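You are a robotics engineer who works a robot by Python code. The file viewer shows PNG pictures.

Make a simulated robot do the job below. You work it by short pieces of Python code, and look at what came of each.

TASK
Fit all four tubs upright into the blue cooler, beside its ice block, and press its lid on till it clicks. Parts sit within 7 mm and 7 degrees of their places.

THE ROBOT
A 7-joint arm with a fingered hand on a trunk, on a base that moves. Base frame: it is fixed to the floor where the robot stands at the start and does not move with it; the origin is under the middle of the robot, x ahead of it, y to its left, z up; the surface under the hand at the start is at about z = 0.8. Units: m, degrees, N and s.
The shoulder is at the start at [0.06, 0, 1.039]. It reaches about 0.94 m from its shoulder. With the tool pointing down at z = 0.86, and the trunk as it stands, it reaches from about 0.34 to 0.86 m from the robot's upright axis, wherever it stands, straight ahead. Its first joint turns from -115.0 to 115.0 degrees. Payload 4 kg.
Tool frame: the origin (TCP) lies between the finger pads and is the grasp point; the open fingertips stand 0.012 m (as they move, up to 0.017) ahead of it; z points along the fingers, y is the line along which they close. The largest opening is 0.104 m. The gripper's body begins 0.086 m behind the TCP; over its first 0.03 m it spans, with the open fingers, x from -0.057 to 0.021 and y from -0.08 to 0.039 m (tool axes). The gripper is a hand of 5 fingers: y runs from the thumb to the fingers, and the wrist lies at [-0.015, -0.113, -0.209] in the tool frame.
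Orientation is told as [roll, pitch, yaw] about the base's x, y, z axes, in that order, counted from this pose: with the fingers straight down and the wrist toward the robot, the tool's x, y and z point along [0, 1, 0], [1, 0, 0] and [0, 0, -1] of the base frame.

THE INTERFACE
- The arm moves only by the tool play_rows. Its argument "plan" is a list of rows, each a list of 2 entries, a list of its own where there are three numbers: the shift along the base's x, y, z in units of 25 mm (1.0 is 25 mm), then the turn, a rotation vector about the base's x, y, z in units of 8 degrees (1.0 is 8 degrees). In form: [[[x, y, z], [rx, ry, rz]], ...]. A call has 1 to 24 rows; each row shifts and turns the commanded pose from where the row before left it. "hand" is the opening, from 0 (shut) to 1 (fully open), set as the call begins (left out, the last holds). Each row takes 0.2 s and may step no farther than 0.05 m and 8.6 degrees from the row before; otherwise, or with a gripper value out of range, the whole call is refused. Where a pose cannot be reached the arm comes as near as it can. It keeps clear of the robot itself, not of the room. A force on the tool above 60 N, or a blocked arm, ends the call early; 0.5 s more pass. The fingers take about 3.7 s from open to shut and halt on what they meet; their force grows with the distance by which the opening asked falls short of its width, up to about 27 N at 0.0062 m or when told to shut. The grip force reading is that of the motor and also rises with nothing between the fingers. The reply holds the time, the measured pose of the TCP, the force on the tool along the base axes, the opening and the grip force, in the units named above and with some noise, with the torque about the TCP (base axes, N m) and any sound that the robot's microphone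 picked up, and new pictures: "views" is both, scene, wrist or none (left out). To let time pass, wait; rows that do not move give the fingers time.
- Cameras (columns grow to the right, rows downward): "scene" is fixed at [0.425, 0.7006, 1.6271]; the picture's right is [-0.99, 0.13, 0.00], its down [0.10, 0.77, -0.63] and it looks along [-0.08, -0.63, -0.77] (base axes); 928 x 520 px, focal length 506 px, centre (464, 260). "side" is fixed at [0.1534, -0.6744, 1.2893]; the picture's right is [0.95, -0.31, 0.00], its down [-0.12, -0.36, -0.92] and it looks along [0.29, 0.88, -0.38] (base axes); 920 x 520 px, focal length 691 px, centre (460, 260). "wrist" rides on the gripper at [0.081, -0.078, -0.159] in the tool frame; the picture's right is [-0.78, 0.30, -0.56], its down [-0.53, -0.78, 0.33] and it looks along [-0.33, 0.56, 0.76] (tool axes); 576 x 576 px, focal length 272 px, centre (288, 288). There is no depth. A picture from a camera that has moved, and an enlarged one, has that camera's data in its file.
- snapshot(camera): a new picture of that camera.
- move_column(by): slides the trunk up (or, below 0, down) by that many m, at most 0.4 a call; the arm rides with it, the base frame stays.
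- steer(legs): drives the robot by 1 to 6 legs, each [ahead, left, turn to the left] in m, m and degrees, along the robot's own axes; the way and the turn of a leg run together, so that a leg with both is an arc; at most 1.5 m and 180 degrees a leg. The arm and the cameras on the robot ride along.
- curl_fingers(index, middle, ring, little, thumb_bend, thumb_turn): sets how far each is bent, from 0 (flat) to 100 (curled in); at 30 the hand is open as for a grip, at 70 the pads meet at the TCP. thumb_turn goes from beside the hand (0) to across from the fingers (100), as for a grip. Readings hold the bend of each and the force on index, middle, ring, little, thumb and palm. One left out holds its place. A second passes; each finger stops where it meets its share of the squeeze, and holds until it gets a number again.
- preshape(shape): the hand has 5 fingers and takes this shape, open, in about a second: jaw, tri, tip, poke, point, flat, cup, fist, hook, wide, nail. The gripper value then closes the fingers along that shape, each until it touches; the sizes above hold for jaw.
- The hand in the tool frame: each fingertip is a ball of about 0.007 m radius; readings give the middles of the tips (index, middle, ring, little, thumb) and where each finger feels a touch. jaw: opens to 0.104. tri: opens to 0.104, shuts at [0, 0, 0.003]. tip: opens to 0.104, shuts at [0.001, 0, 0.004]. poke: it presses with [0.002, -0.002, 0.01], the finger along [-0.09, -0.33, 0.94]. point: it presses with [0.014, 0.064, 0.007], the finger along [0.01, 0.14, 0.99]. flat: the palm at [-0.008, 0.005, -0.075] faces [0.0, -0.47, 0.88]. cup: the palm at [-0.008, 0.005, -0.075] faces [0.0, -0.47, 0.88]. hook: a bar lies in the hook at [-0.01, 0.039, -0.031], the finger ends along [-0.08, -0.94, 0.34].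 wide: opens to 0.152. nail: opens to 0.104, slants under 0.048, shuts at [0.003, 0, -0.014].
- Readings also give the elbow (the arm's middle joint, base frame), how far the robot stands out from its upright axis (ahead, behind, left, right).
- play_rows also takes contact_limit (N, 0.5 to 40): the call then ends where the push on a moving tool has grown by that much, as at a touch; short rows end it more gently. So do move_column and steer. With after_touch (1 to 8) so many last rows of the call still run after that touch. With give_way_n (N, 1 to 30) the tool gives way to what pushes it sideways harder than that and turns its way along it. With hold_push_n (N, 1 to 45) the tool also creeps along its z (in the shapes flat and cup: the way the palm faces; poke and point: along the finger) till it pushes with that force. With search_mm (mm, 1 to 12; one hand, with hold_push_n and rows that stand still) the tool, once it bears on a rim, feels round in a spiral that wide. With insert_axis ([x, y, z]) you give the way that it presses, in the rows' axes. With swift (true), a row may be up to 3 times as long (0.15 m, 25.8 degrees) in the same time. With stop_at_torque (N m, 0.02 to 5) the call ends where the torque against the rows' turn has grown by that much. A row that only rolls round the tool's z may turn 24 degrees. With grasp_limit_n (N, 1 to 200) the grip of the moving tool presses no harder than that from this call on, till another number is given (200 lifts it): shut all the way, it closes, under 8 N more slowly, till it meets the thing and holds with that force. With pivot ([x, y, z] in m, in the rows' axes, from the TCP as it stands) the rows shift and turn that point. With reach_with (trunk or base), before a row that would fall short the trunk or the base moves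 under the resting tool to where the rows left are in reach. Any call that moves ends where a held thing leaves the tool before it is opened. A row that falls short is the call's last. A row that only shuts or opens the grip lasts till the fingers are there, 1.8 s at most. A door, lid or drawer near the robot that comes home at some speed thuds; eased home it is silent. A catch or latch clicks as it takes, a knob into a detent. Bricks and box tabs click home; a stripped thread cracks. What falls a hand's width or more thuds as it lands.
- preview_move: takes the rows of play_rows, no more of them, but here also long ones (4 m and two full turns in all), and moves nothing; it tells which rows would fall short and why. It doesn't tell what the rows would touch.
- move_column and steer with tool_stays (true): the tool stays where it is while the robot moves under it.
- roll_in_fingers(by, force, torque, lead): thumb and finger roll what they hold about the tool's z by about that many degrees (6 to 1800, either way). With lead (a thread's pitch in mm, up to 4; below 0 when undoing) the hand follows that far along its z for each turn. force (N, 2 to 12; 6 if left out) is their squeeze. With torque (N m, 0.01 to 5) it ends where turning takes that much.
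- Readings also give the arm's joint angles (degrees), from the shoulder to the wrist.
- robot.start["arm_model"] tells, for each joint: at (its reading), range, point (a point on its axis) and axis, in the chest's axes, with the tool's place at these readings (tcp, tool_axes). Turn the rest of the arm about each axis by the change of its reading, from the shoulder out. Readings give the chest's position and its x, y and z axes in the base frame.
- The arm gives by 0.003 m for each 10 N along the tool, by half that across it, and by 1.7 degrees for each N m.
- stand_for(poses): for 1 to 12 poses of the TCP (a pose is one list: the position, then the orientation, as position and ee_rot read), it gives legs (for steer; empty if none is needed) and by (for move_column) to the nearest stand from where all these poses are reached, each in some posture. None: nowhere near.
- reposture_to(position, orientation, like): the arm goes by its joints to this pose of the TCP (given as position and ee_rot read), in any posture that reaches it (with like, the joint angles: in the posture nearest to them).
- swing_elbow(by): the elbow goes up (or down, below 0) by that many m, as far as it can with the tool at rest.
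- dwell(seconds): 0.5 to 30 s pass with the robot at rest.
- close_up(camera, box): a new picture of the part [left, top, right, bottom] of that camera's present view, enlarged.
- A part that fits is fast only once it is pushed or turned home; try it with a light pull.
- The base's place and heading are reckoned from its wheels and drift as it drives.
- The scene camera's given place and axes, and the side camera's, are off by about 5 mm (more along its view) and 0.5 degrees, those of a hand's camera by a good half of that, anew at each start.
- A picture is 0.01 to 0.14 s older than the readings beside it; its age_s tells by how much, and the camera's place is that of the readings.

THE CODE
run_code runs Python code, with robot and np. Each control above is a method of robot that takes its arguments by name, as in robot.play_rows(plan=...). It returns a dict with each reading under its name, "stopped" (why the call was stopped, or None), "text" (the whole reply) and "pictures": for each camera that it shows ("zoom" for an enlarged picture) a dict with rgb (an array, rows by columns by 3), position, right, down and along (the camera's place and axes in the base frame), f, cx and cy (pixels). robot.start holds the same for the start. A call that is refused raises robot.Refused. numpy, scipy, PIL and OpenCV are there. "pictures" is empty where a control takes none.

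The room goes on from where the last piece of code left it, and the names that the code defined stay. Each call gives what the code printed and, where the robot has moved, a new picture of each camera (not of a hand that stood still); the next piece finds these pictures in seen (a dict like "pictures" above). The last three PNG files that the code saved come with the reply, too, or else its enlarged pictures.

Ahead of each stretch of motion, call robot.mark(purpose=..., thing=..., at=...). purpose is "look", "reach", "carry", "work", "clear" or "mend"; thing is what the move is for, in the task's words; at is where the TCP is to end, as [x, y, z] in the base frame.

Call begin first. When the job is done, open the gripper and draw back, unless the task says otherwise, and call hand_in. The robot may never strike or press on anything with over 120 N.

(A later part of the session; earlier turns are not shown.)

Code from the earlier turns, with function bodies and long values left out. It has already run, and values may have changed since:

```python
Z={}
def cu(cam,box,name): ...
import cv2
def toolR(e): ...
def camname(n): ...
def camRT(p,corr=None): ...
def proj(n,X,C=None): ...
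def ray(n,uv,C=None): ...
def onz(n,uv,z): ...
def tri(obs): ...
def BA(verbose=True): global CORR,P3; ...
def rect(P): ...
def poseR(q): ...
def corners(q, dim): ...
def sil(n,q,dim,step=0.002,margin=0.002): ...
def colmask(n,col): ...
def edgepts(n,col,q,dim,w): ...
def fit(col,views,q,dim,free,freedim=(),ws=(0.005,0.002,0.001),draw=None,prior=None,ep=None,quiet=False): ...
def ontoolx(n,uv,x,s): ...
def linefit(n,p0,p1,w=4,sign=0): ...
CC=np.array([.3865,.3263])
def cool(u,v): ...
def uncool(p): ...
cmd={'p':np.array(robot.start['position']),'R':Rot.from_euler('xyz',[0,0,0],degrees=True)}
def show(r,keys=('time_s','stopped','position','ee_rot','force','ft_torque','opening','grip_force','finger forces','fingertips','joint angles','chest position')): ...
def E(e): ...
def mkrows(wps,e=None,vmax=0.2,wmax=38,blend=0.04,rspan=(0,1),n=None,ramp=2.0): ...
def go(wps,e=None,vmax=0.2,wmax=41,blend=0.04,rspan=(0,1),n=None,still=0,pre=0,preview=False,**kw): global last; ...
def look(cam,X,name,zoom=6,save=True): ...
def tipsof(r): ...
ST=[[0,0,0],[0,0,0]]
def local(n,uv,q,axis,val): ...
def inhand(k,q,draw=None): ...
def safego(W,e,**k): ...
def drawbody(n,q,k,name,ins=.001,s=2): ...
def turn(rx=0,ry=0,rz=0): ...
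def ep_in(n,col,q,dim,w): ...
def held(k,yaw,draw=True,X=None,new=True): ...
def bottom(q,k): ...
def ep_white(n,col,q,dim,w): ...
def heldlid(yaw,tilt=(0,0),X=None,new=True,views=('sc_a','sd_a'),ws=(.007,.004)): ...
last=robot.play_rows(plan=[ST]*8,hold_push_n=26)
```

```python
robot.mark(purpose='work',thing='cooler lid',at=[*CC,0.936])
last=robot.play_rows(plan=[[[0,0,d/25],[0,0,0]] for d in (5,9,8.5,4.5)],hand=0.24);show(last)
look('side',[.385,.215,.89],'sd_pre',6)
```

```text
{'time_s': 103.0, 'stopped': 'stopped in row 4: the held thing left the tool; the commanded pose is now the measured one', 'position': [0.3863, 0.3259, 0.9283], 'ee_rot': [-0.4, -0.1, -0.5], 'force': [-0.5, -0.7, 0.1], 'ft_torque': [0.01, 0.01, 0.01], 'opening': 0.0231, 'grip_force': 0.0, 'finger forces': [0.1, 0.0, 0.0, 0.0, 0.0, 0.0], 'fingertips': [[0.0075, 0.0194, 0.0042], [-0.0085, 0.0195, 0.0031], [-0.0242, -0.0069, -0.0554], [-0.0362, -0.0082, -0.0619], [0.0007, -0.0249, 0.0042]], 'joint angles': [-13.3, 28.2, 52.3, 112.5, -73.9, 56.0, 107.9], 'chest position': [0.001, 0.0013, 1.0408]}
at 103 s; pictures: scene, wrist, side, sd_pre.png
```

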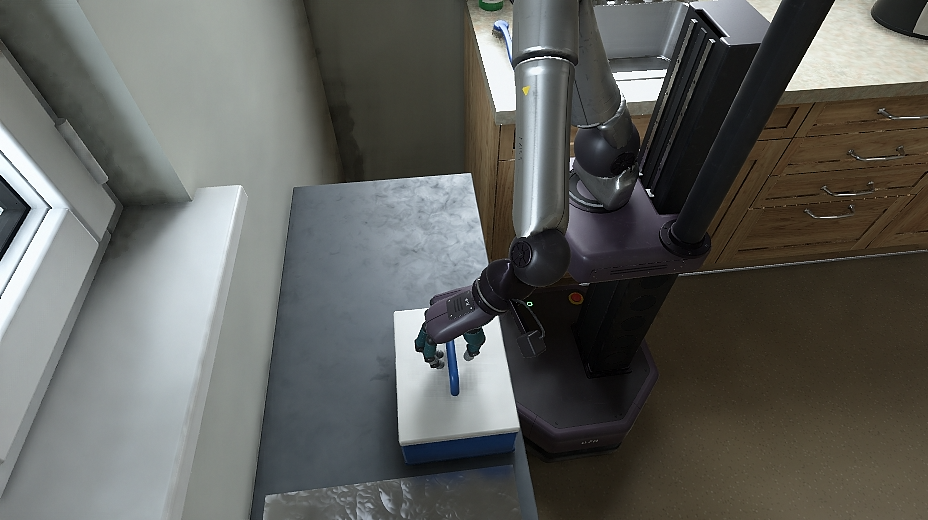

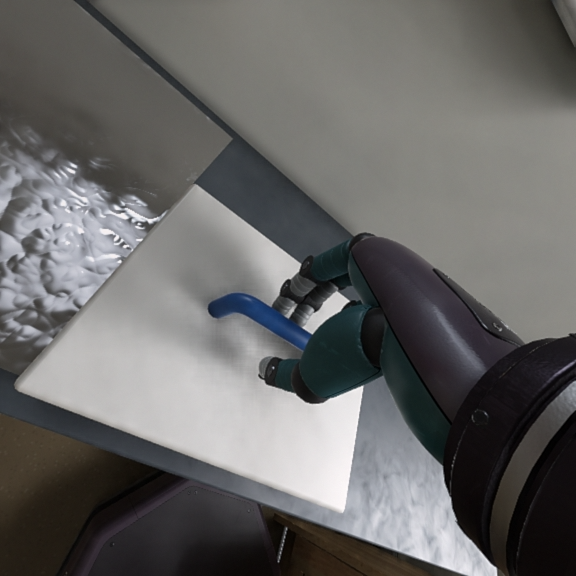

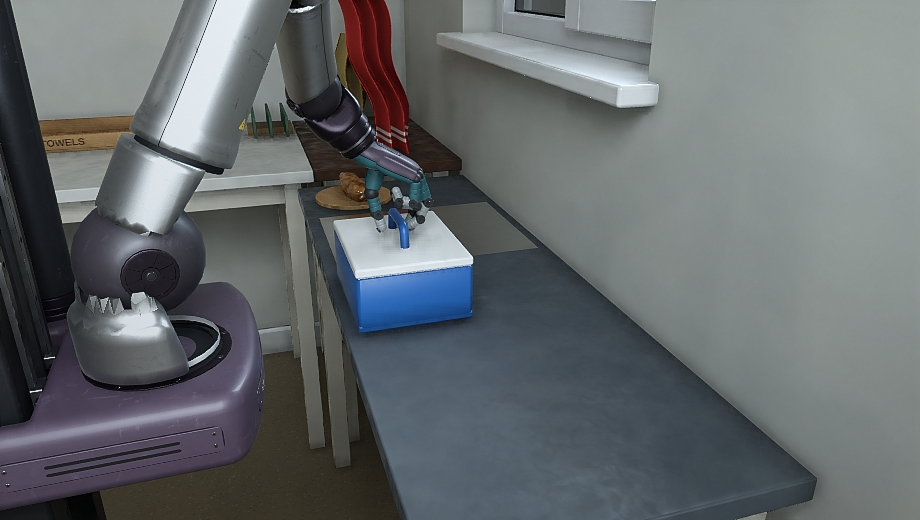

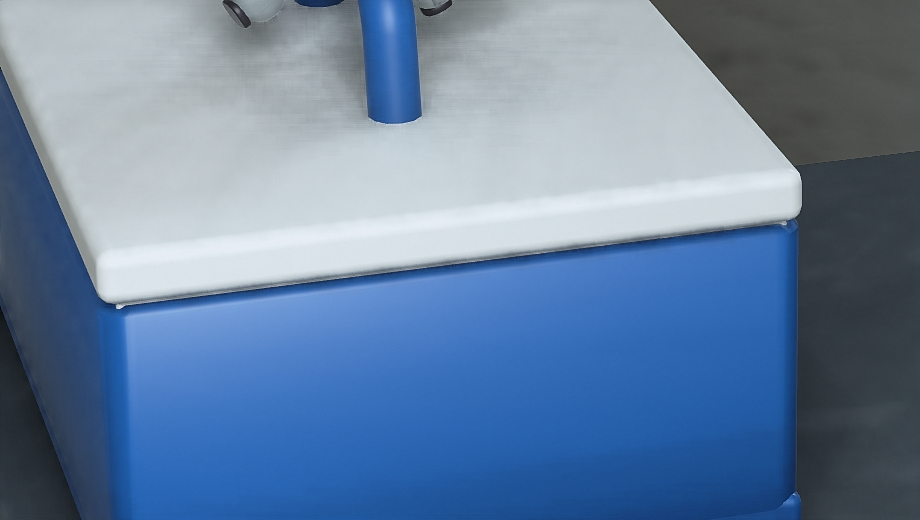

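```python
last=robot.play_rows(plan=[[[0,0,5.3/25],[0,0,0]]]+[ST]*6,hand=0.0,grasp_limit_n=18);show(last);print(last.get('mean force'))
assert not last['stopped']
last=robot.play_rows(plan=[[[0,0,.7/25],[0,0,0]]]*4+[ST]*3,contact_limit=5);show(last);print(last.get('mean force'))
look('side',[.385,.215,.89],'sd_post',6)
def shift(n0,n1,pts):
    a=cv2.cvtColor(Z[n0]['rgb'],cv2.COLOR_RGB2GRAY);b=cv2.cvtColor(Z[n1]['rgb'],cv2.COLOR_RGB2GRAY)
    for (x,y) in pts:
        r=cv2.matchTemplate(b[y-40:y+40,x-40:x+40],a[y-25:y+25,x-25:x+25],cv2.TM_CCOEFF_NORMED);print(np.array(np.unravel_index(r.argmax(),r.shape))-15,r.max().round(2))
shift('sd_pre','sd_post',[(380,112),(795,175),(100,290)])
```

```text
{'time_s': 105.4, 'stopped': None, 'position': [0.3855, 0.3269, 0.9316], 'ee_rot': [-0.4, -0.1, -0.5], 'force': [0.3, -0.1, -1.3], 'ft_torque': [0.0, 0.0, 0.0], 'opening': 0.0054, 'grip_force': 18.4, 'finger forces': [8.4, 8.1, 0.0, 0.0, 16.3, 0.1], 'fingertips': [[0.0086, 0.0105, 0.004], [-0.009, 0.0108, 0.0041], [-0.0247, -0.0048, -0.0648], [-0.0368, -0.0059, -0.0703], [-0.0001, -0.0102, 0.0036]], 'joint angles': [-12.9, 27.6, 52.6, 112.3, -73.1, 56.1, 107.1], 'chest position': [0.0015, 0.0016, 1.0408]}
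  >> touch: [[0.0082, 0.0075, 0.0013], [-0.009, 0.007, 0.0019], -, -, [-0.0001, -0.006, 0.0012]]
[0.89, -0.14, -0.14]
{'time_s': 107.1, 'stopped': None, 'position': [0.3863, 0.3276, 0.9361], 'ee_rot': [-0.4, -0.1, -0.5], 'force': [0.4, 0.1, -1.6], 'ft_torque': [0.0, 0.01, 0.03], 'opening': 0.0053, 'grip_force': 17.9, 'finger forces': [8.0, 7.6, 0.0, 0.0, 15.9, 0.0], 'fingertips': [[0.0081, 0.0098, 0.0042], [-0.0096, 0.0106, 0.0042], [-0.0247, -0.0048, -0.0648], [-0.0368, -0.0059, -0.0703], [-0.0001, -0.0102, 0.0036]], 'joint angles': [-12.7, 27.2, 52.9, 111.9, -72.3, 56.3, 106.2], 'chest position': [0.0012, 0.0014, 1.0408]}
  >> touch: [[0.0084, 0.0069, 0.001], [-0.0087, 0.006, 0.0007], -, -, [0.0, -0.0059, 0.0001]]
  >> heard: pop
[-0.31, 0.07, -1.94]
[-15  -3] 0.86
[-15  -2] 0.96
[-15  -3] 0.75
at 107 s; pictures: scene, wrist, side, sd_post.png
```

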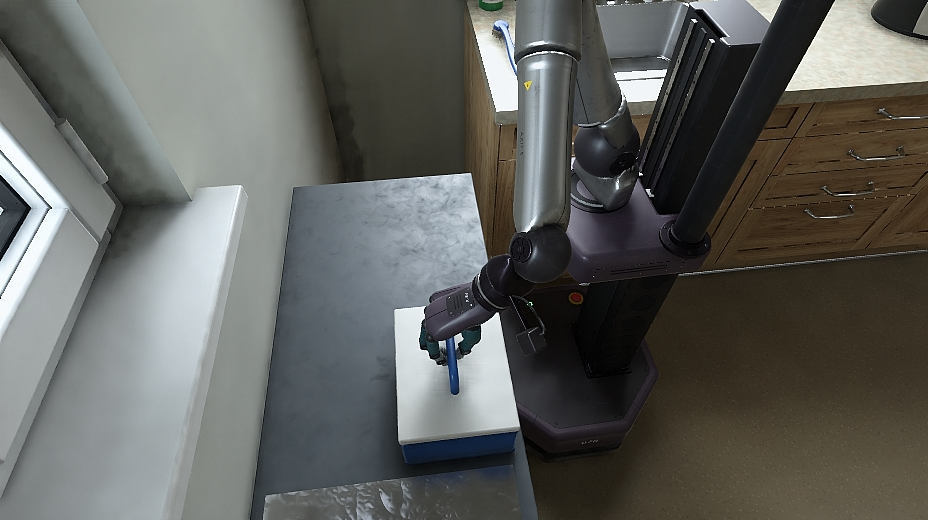

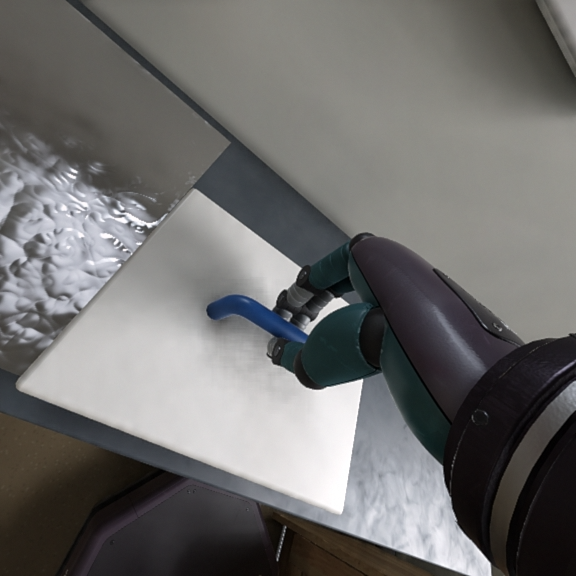

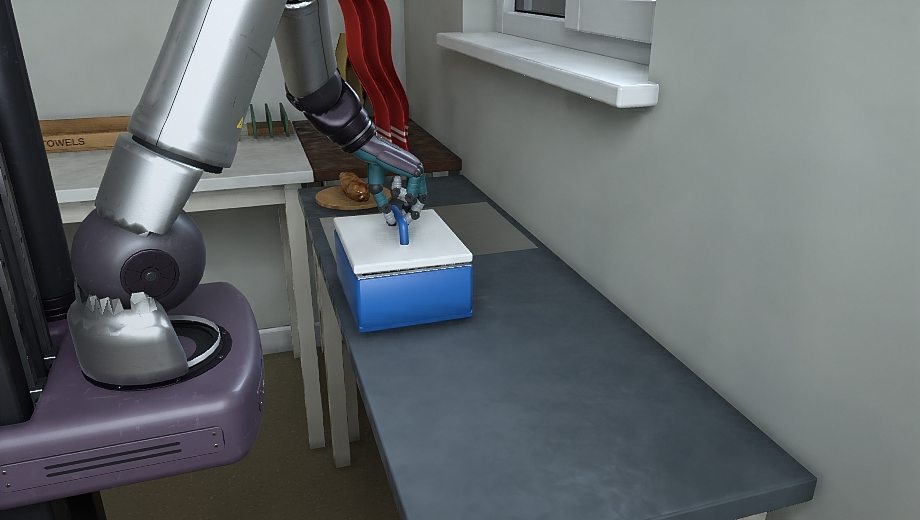

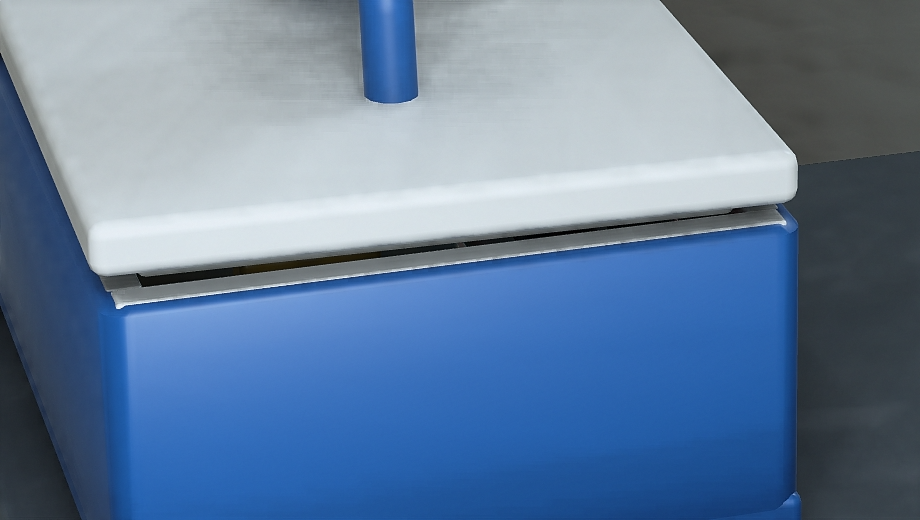

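```python
robot.mark(purpose='mend',thing='cooler lid',at=[*CC,0.957])
cmd['p']=np.array([.3863,.3259,.9283+.0053+.0028]);cmd['R']=E([-.4,-.1,-.5])
go([cmd['p']+[0,0,.021]],vmax=.05)
q=heldlid(89.1,X=np.array(last['position'])+[.0,-.001,-.0305],tilt=(0,.8),ws=(.003,))
```

```text
4 rows; cmd [0.3863 0.3259 0.9574] [-0.4 -0.1 -0.5]
{'time_s': 109.0, 'stopped': None, 'position': [0.3865, 0.3277, 0.9563], 'ee_rot': [-0.4, -0.1, -0.5], 'force': [0.6, -0.2, -1.1], 'ft_torque': [0.02, 0.02, 0.02], 'opening': 0.0053, 'grip_force': 18.1, 'finger forces': [7.8, 7.6, 0.0, 0.0, 15.7, 0.0], 'fingertips': [[0.0081, 0.0098, 0.0042], [-0.0096, 0.0106, 0.0042], [-0.0256, -0.0042, -0.0646], [-0.0368, -0.0059, -0.0703], [0.0006, -0.0102, 0.0024]], 'joint angles': [-11.1, 24.5, 54.4, 110.8, -68.5, 56.9, 102.3], 'chest position': [0.0012, 0.0014, 1.0408]}
  >> touch: [[0.0082, 0.0072, 0.0005], [-0.0085, 0.0063, 0.0009], -, -, [0.0006, -0.006, 0.0004]]
lid q [0.3858 0.3261 0.9277] [8.888e+01 4.000e-02 6.600e-01] dim [225.  175.5  12.7   3. ] n {'sc_a': 198, 'sd_a': 231} med 0.14
[-0.7 -0.2]
at 109 s; pictures: scene, wrist, side, held.png
```

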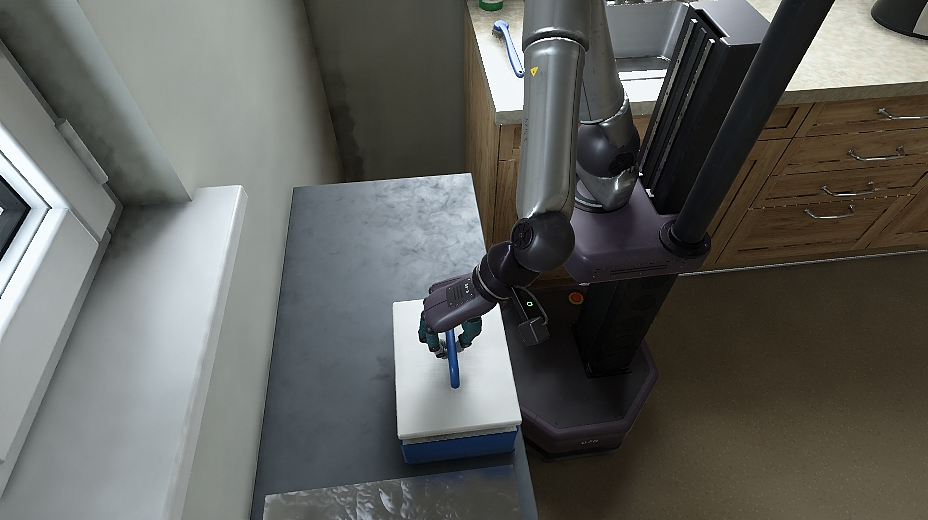

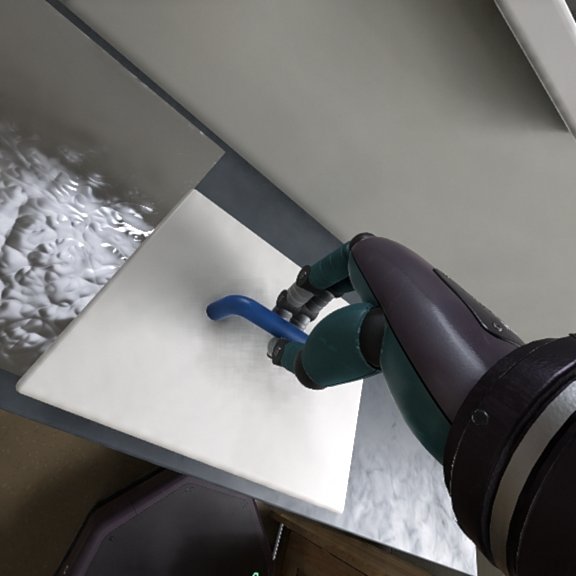

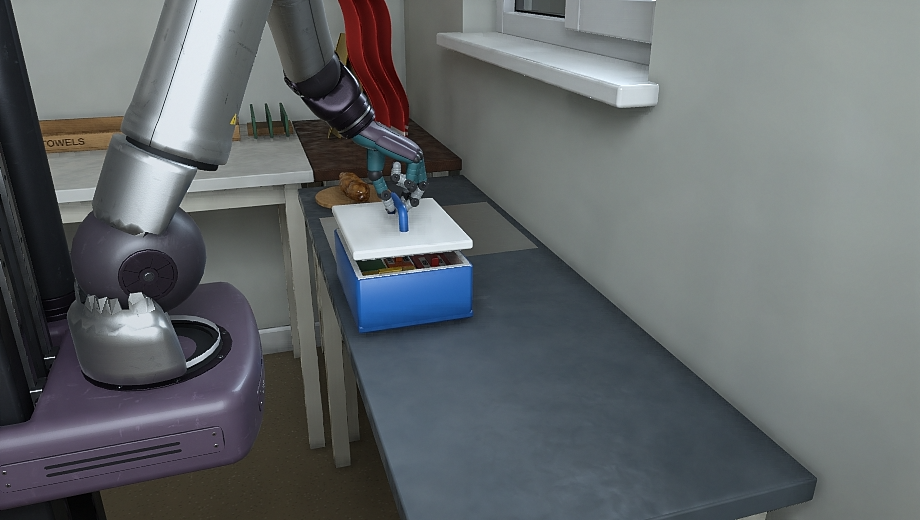

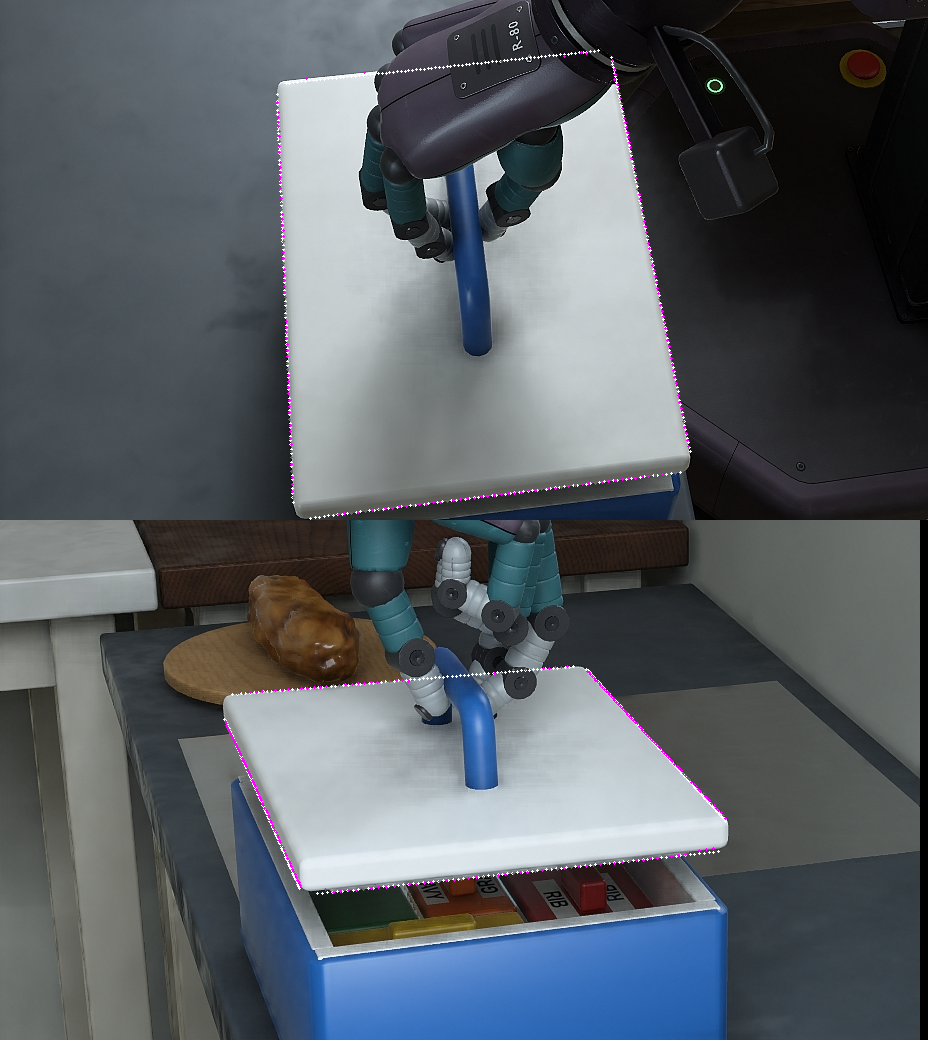

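```python
robot.mark(purpose='mend',thing='cooler lid',at=[*CC,0.931])
p=cmd['p']+[.0005,.0013,-.0272];Rk=turn(0,-.6,0.2)
go([p],Rk,vmax=.025,rspan=(0,.5),contact_limit=7,still=2);print(last.get('mean force'))
if last['stopped']: cmd['p']=np.array([p[0],p[1],last['position'][2]-.001]);cmd['R']=Rk
q=heldlid(89.1,X=[.3865,.3263,last['position'][2]-.0286],ws=(.002,))
look('side',[.385,.215,.89],'sd_post',6);shift('sd_pre','sd_post',[(380,112),(795,175),(100,290)])
```

```text
10 rows; cmd [0.3868 0.3272 0.9302] [-0.4 -0.7 -0.3]
{'time_s': 111.2, 'stopped': None, 'position': [0.3868, 0.3276, 0.9305], 'ee_rot': [-0.5, -0.5, -0.6], 'force': [-0.5, -2.1, 2.5], 'ft_torque': [0.01, -0.04, -0.02], 'opening': 0.0055, 'grip_force': 17.5, 'finger forces': [7.7, 7.2, 0.0, 0.0, 14.9, 0.0], 'fingertips': [[0.0081, 0.0098, 0.0042], [-0.0096, 0.0106, 0.0042], [-0.0256, -0.0042, -0.0646], [-0.0368, -0.0059, -0.0703], [-0.0013, -0.0104, 0.0023]], 'joint angles': [-14.2, 27.6, 51.4, 112.2, -73.4, 56.1, 107.6], 'chest position': [0.001, 0.001, 1.0409]}
  >> touch: [[0.008, 0.0066, 0.0013], [-0.0087, 0.0056, 0.0007], -, -, [-0.0012, -0.0043, -0.0005]]
[-0.16, -1.58, 2.05]
lid q [0.3867 0.327  0.9024] [ 8.913e+01  7.800e-01 -2.000e-02] dim [225.  175.5  12.7   3. ] n {'sc_a': 193, 'sd_a': 232} med 0.12
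[0.2 0.7]
[-5  0] 0.99
[-5  1] 1.0
[-4  2] 0.95
at 111 s; pictures: scene, wrist, side, held.png, sd_post.png
```

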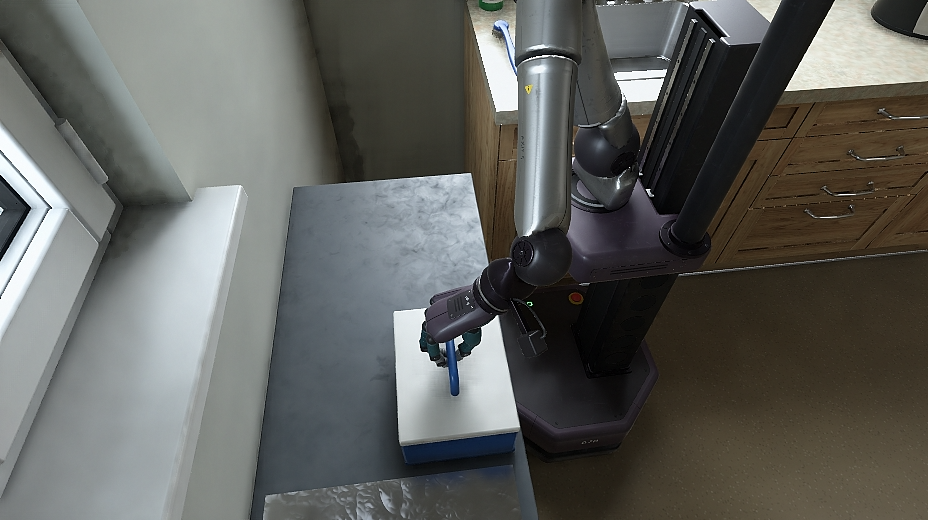

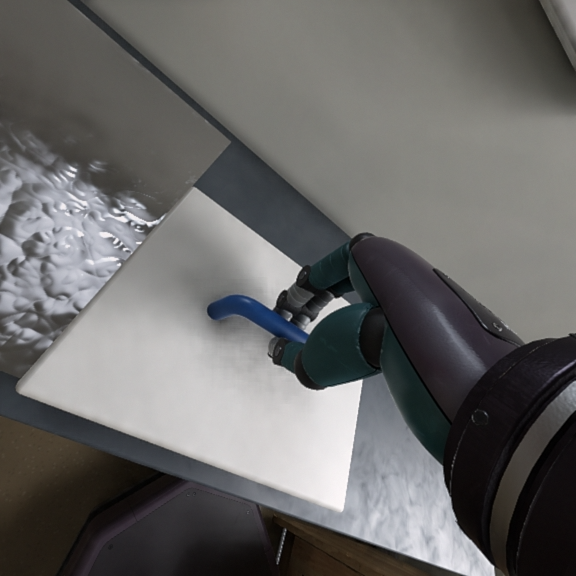

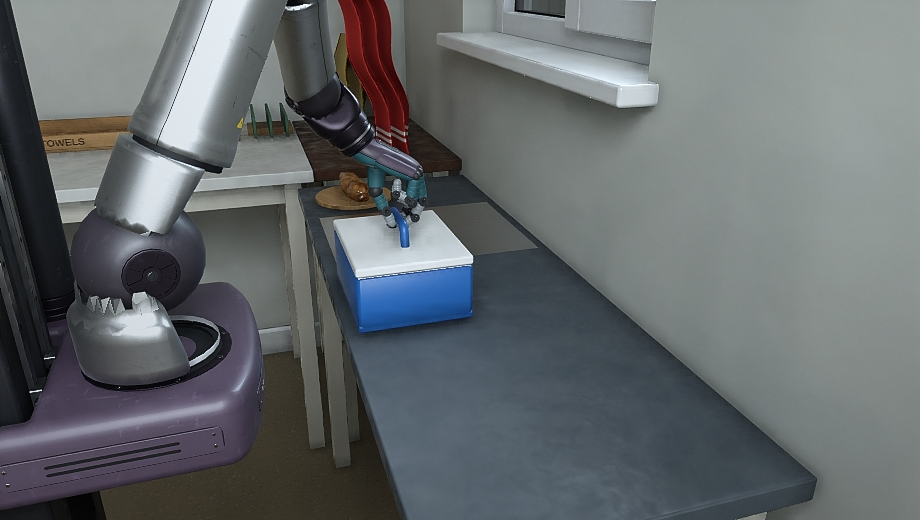

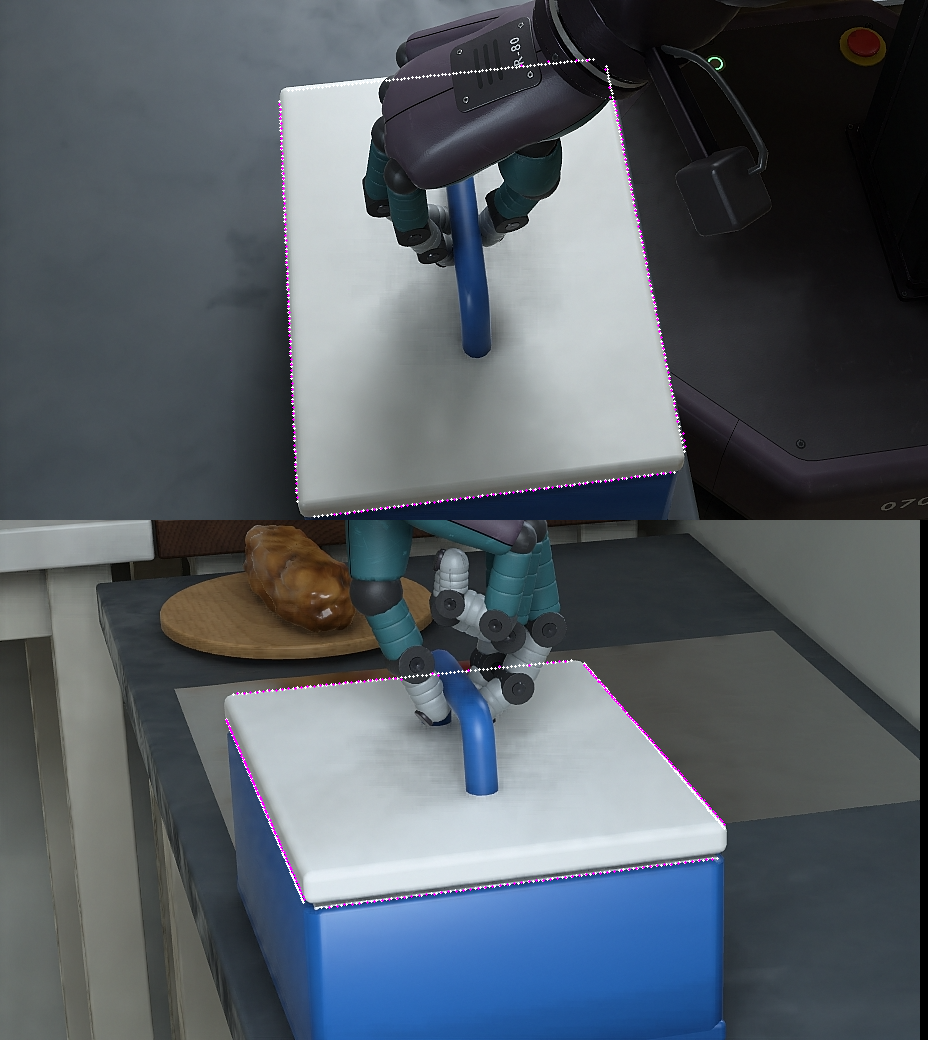

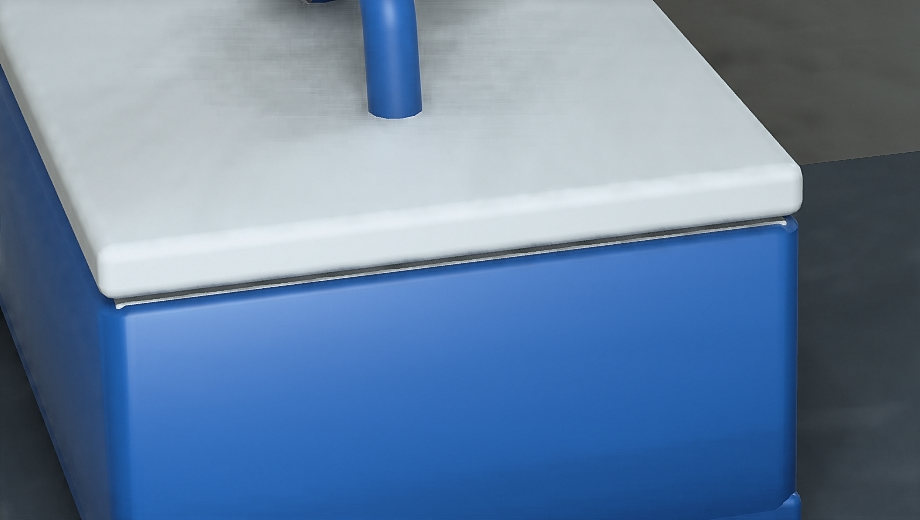

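```python
robot.mark(purpose='work',thing='cooler lid',at=[*CC,0.913])
go([cmd['p']+[0,-.002,-.0135]],n=4,pre=4,hand=0.3)
assert not last['stopped']
last=robot.play_rows(plan=[ST]*10,hold_push_n=38);show(last);print(last.get('mean force'))
look('side',[.385,.215,.89],'sd_post',6);shift('sd_pre','sd_post',[(380,112),(795,175),(100,290)])
```

```text
8 rows; cmd [0.3868 0.3252 0.9167] [-0.4 -0.7 -0.3]
{'time_s': 114.8, 'stopped': None, 'position': [0.3861, 0.3263, 0.9161], 'ee_rot': [-0.5, -0.5, -0.5], 'force': [-0.2, 0.1, 1.1], 'ft_torque': [0.0, 0.03, -0.01], 'opening': 0.032, 'grip_force': 0.2, 'finger forces': [0.1, 0.1, 0.1, 0.0, 1.0, 0.0], 'fingertips': [[0.0085, 0.0231, 0.0037], [-0.0088, 0.0228, 0.0032], [-0.0253, -0.0074, -0.0553], [-0.0357, -0.0084, -0.0611], [-0.0005, -0.0244, 0.0037]], 'joint angles': [-15.3, 29.1, 49.9, 113.1, -75.8, 55.3, 110.2], 'chest position': [0.0011, 0.0013, 1.0408]}
  >> touch: [-, -, -, -, [0.0041, -0.0275, 0.0125]]
  >> heard: snap
{'time_s': 117.5, 'stopped': None, 'position': [0.3864, 0.3276, 0.9158], 'ee_rot': [0.2, -0.5, -0.1], 'force': [-3.3, -2.4, 36.6], 'ft_torque': [0.16, 0.56, 0.01], 'opening': 0.0336, 'grip_force': 9.1, 'finger forces': [9.4, 0.2, 0.1, 0.1, 26.8, 0.0], 'fingertips': [[0.0081, 0.021, 0.0029], [-0.0091, 0.0207, 0.0032], [-0.025, -0.0055, -0.0627], [-0.0364, -0.0077, -0.0673], [-0.0013, -0.0237, 0.0017]], 'joint angles': [-15.5, 29.6, 49.4, 112.9, -76.5, 54.2, 110.4], 'chest position': [-0.0006, -0.0006, 1.0394]}
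  >> touch: [[0.0107, 0.0211, 0.011], -, -, -, [0.002, -0.0271, 0.0104]]
[-2.73, -1.76, 31.95]
[-5 -1] 0.99
[-5  0] 1.0
[-3  1] 0.96
at 117 s; pictures: scene, wrist, side, sd_post.png
```

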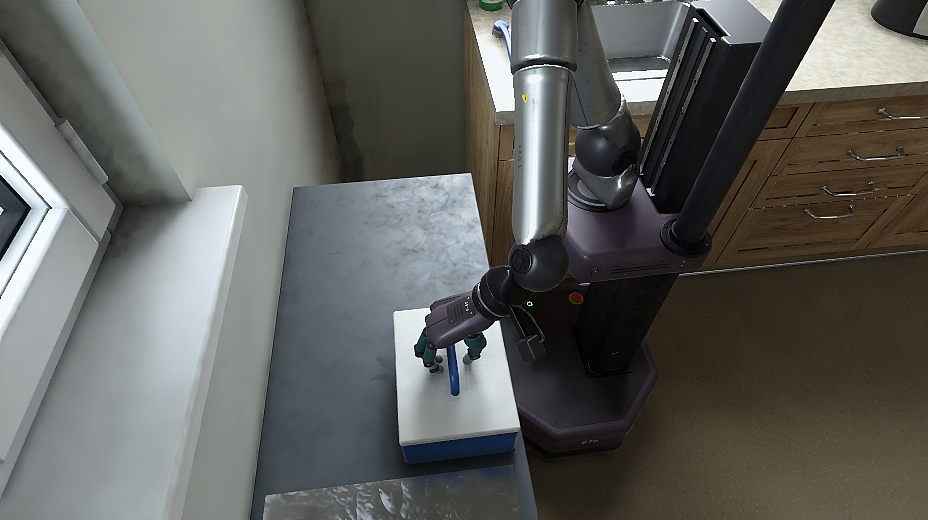

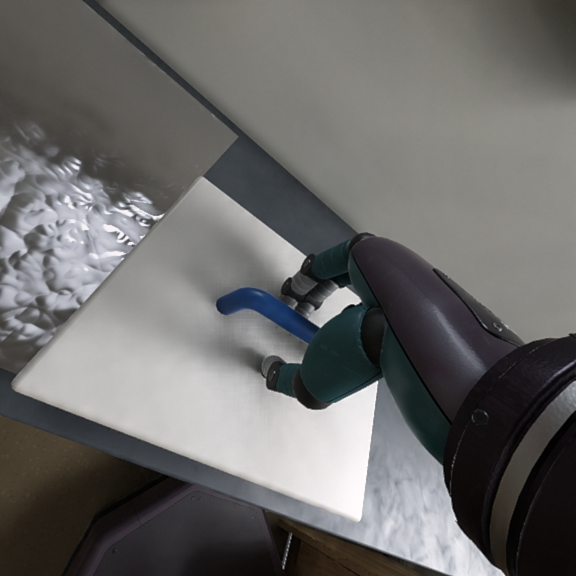

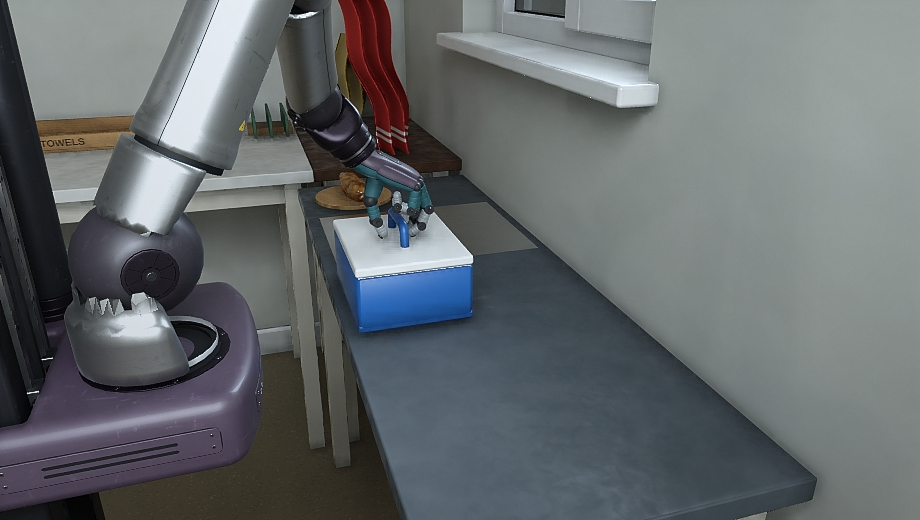

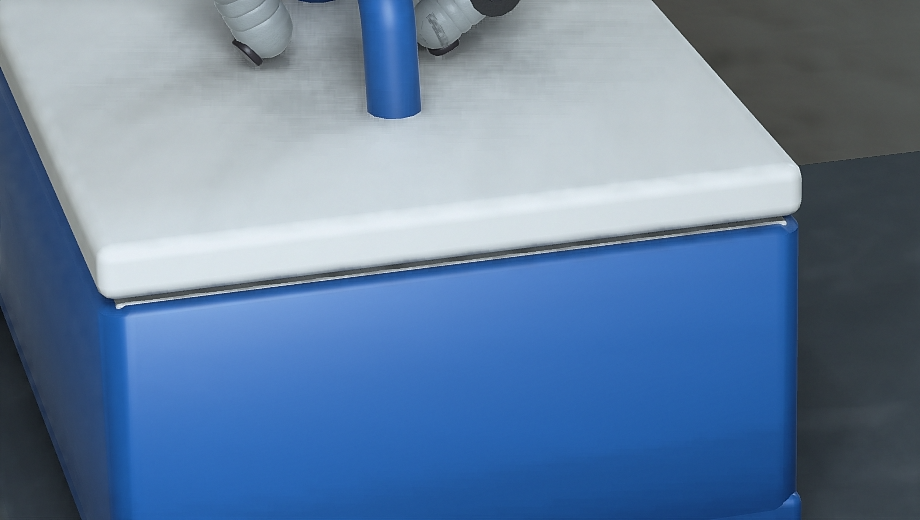

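```python
robot.mark(purpose='work',thing='cooler lid',at=[*CC,0.936])
last=robot.play_rows(plan=[[[0,0,d/25],[0,0,0]] for d in (6,10,9,4.5)]);show(last)
look('side',[.385,.215,.89],'sd_pre',6);shift('sd_post','sd_pre',[(380,112),(795,175),(100,290)])
```

```text
{'time_s': 118.4, 'stopped': 'stopped in row 3: the held thing left the tool; the commanded pose is now the measured one', 'position': [0.3859, 0.3269, 0.9166], 'ee_rot': [-0.4, -0.6, -0.1], 'force': [0.6, -1.2, 0.3], 'ft_torque': [0.01, 0.01, 0.01], 'opening': 0.0282, 'grip_force': 0.0, 'finger forces': [0.0, 0.0, 0.0, 0.1, 0.1, 0.0], 'fingertips': [[0.0095, 0.0247, 0.0047], [-0.0092, 0.0239, 0.004], [-0.0254, -0.008, -0.0584], [-0.0368, -0.0082, -0.0637], [-0.0004, -0.0264, 0.0036]], 'joint angles': [-15.5, 28.5, 49.2, 113.3, -75.6, 54.3, 109.8], 'chest position': [0.0007, 0.0014, 1.0394]}
[0 0] 1.0
[0 0] 1.0
[0 0] 1.0
at 118 s; pictures: scene, wrist, side, sd_pre.png
```

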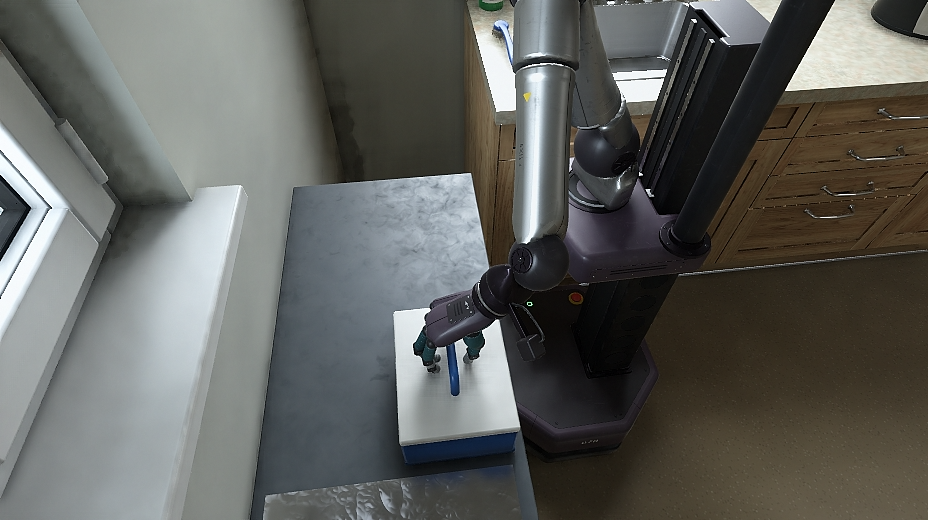

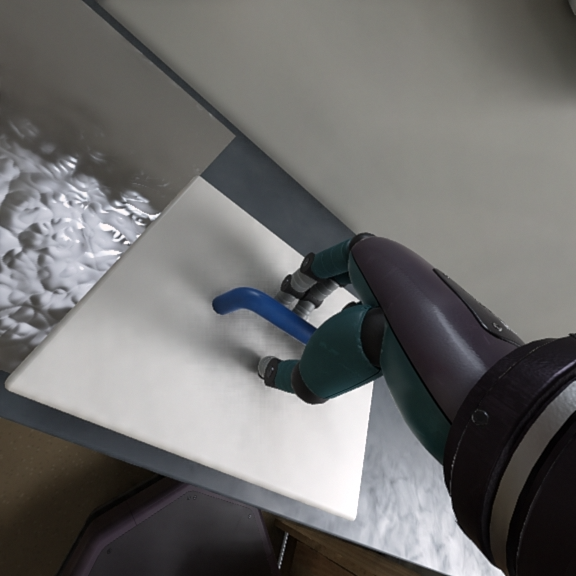

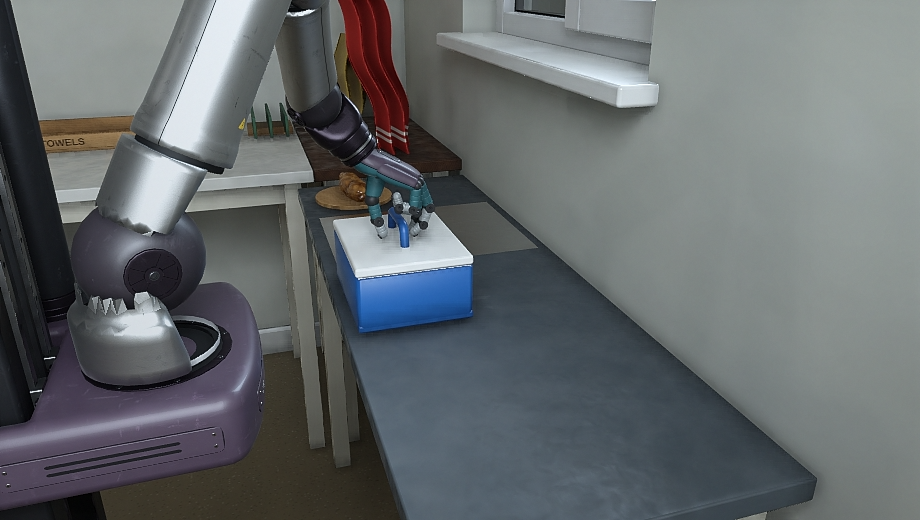

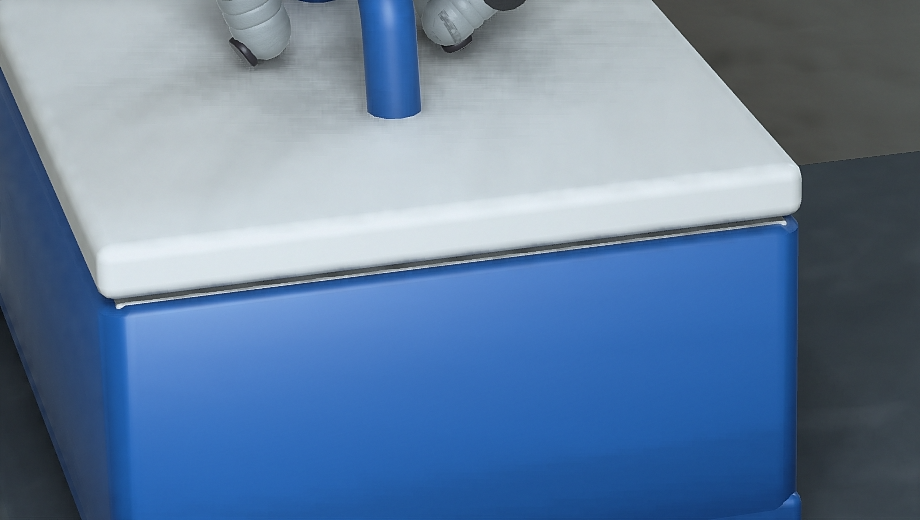

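```python
last=robot.play_rows(plan=[[[.3/25,0,9/25],[0,0,0]],[[.3/25,0,8.6/25],[0,0,0]]]+[ST]*6,hand=0.0,grasp_limit_n=16);show(last);print(last.get('mean force'))
assert not last['stopped']
last=robot.play_rows(plan=[[[0,0,.6/25],[0,0,0]]]*4+[ST]*3,contact_limit=5);show(last);print(last.get('mean force'))
look('side',[.385,.215,.89],'sd_post',6);shift('sd_pre','sd_post',[(380,112),(795,175),(100,290)])
```

```text
{'time_s': 121.1, 'stopped': None, 'position': [0.3862, 0.3258, 0.9343], 'ee_rot': [-0.4, -0.6, -0.1], 'force': [0.9, -0.2, -0.1], 'ft_torque': [0.01, 0.02, 0.01], 'opening': 0.0071, 'grip_force': 15.5, 'finger forces': [8.3, 7.4, 0.1, 0.0, 15.1, 0.0], 'fingertips': [[0.0084, 0.0096, 0.0035], [-0.0091, 0.0097, 0.0039], [-0.0249, -0.0051, -0.0648], [-0.0374, -0.0059, -0.0704], [-0.0006, -0.012, 0.002]], 'joint angles': [-14.3, 26.3, 50.4, 112.5, -72.5, 54.7, 106.5], 'chest position': [0.001, 0.0016, 1.0397]}
  >> touch: [[0.0092, 0.0054, 0.0018], [-0.0088, 0.0057, 0.0018], -, -, [0.0001, -0.0066, 0.0006]]
[0.39, -0.12, -0.08]
{'time_s': 122.7, 'stopped': None, 'position': [0.3873, 0.3265, 0.9389], 'ee_rot': [-0.4, -0.6, -0.1], 'force': [-0.1, -0.4, -2.1], 'ft_torque': [0.0, -0.03, 0.01], 'opening': 0.0074, 'grip_force': 15.7, 'finger forces': [7.8, 7.2, 0.0, 0.0, 14.9, 0.0], 'fingertips': [[0.0084, 0.0096, 0.0035], [-0.0091, 0.0097, 0.0039], [-0.0249, -0.0051, -0.0648], [-0.0374, -0.0059, -0.0704], [-0.0006, -0.012, 0.002]], 'joint angles': [-14.0, 25.8, 50.7, 112.2, -71.7, 54.8, 105.7], 'chest position': [0.0008, 0.0015, 1.0397]}
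  >> touch: [[0.009, 0.0059, 0.0015], [-0.0091, 0.0061, 0.002], -, -, [0.0, -0.0069, 0.0006]]
  >> heard: pop
[-0.02, -0.45, -2.24]
[-15   3] 0.88
[-15   7] 0.92
[-15  11] 0.78
at 123 s; pictures: scene, wrist, side, sd_post.png
```

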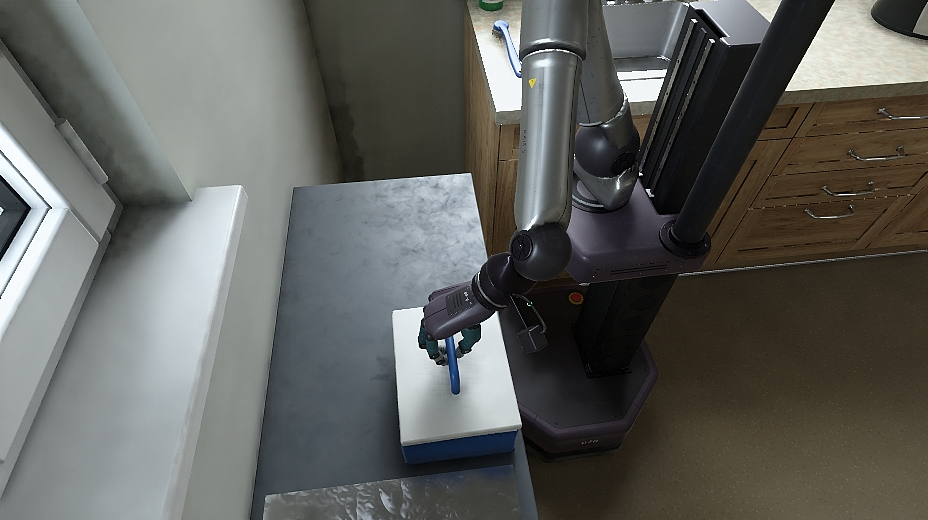

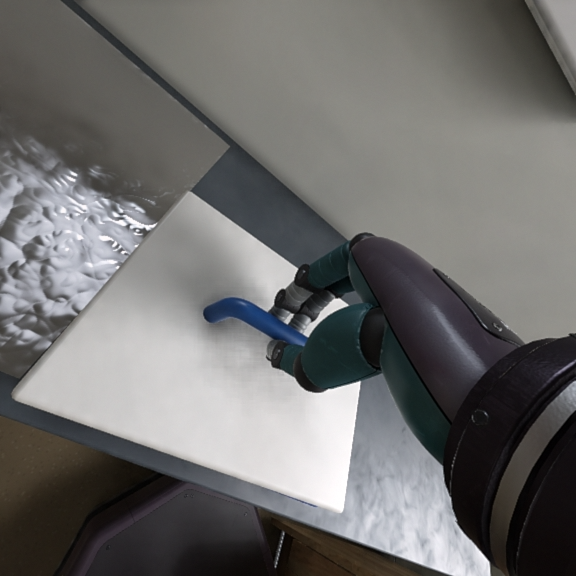

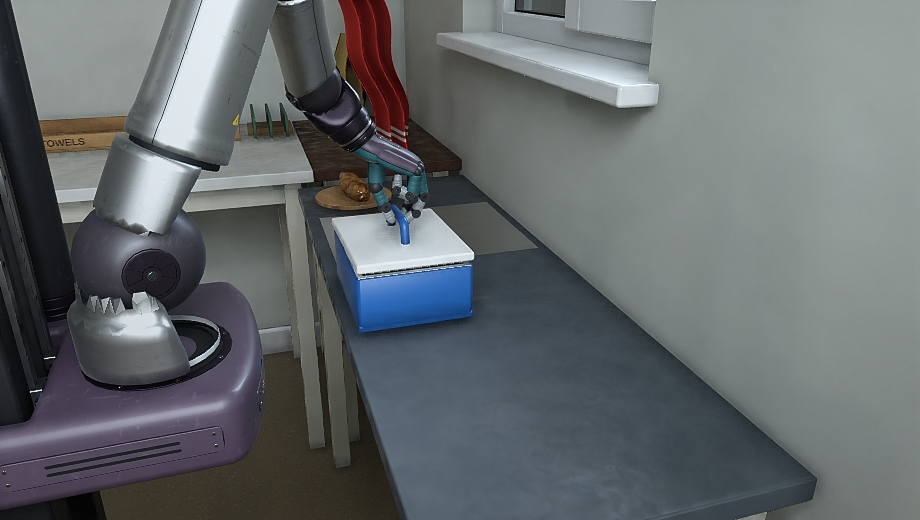

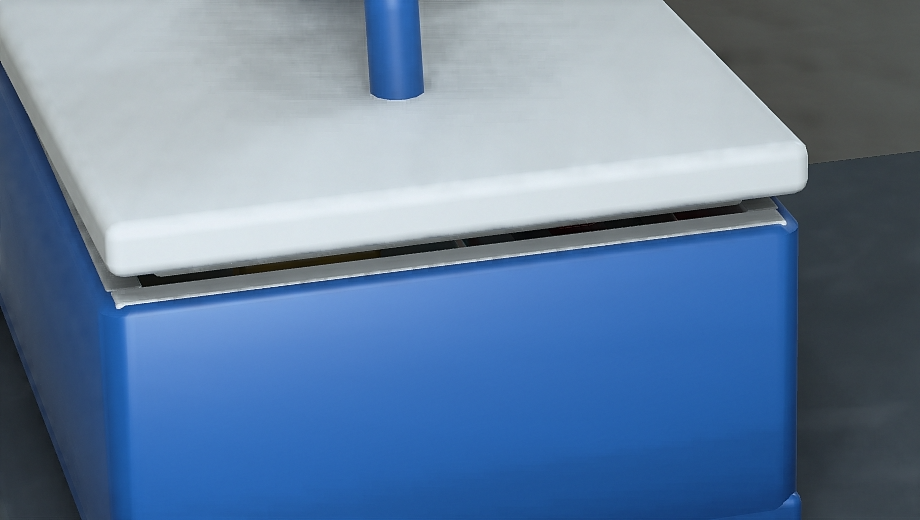

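```python
robot.mark(purpose='mend',thing='cooler lid',at=[*CC,0.957])
cmd['p']=np.array([.3865,.3269,.9366]);cmd['R']=E([-.4,-.6,-.1])
go([cmd['p']+[0,0,.021]],vmax=.05)
q=heldlid(90,X=np.array(last['position'])+[.0,-.001,-.0305],tilt=(0,0),ws=(.004,))
```

```text
4 rows; cmd [0.3865 0.3269 0.9576] [-0.4 -0.6 -0.1]
{'time_s': 124.7, 'stopped': None, 'position': [0.3871, 0.3254, 0.9583], 'ee_rot': [-0.4, -0.6, 0.0], 'force': [0.3, 0.9, -3.1], 'ft_torque': [-0.01, -0.01, -0.01], 'opening': 0.0074, 'grip_force': 16.1, 'finger forces': [7.8, 7.3, 0.0, 0.0, 14.9, 0.0], 'fingertips': [[0.0084, 0.0096, 0.0035], [-0.0091, 0.0097, 0.0039], [-0.0249, -0.0051, -0.0648], [-0.0374, -0.0059, -0.0704], [-0.0006, -0.012, 0.002]], 'joint angles': [-12.5, 23.2, 52.1, 111.1, -67.9, 55.4, 101.7], 'chest position': [0.0008, 0.0015, 1.0397]}
  >> touch: [[0.0093, 0.0062, 0.0019], [-0.0081, 0.006, 0.0021], -, -, [0.0007, -0.0073, 0.0011]]
lid q [0.386  0.3265 0.9277] [9.038e+01 6.000e-02 4.100e-01] dim [225.  175.5  12.7   3. ] n {'sc_a': 191, 'sd_a': 233} med 0.14
[-0.5  0.2]
at 125 s; pictures: scene, wrist, side, held.png
```

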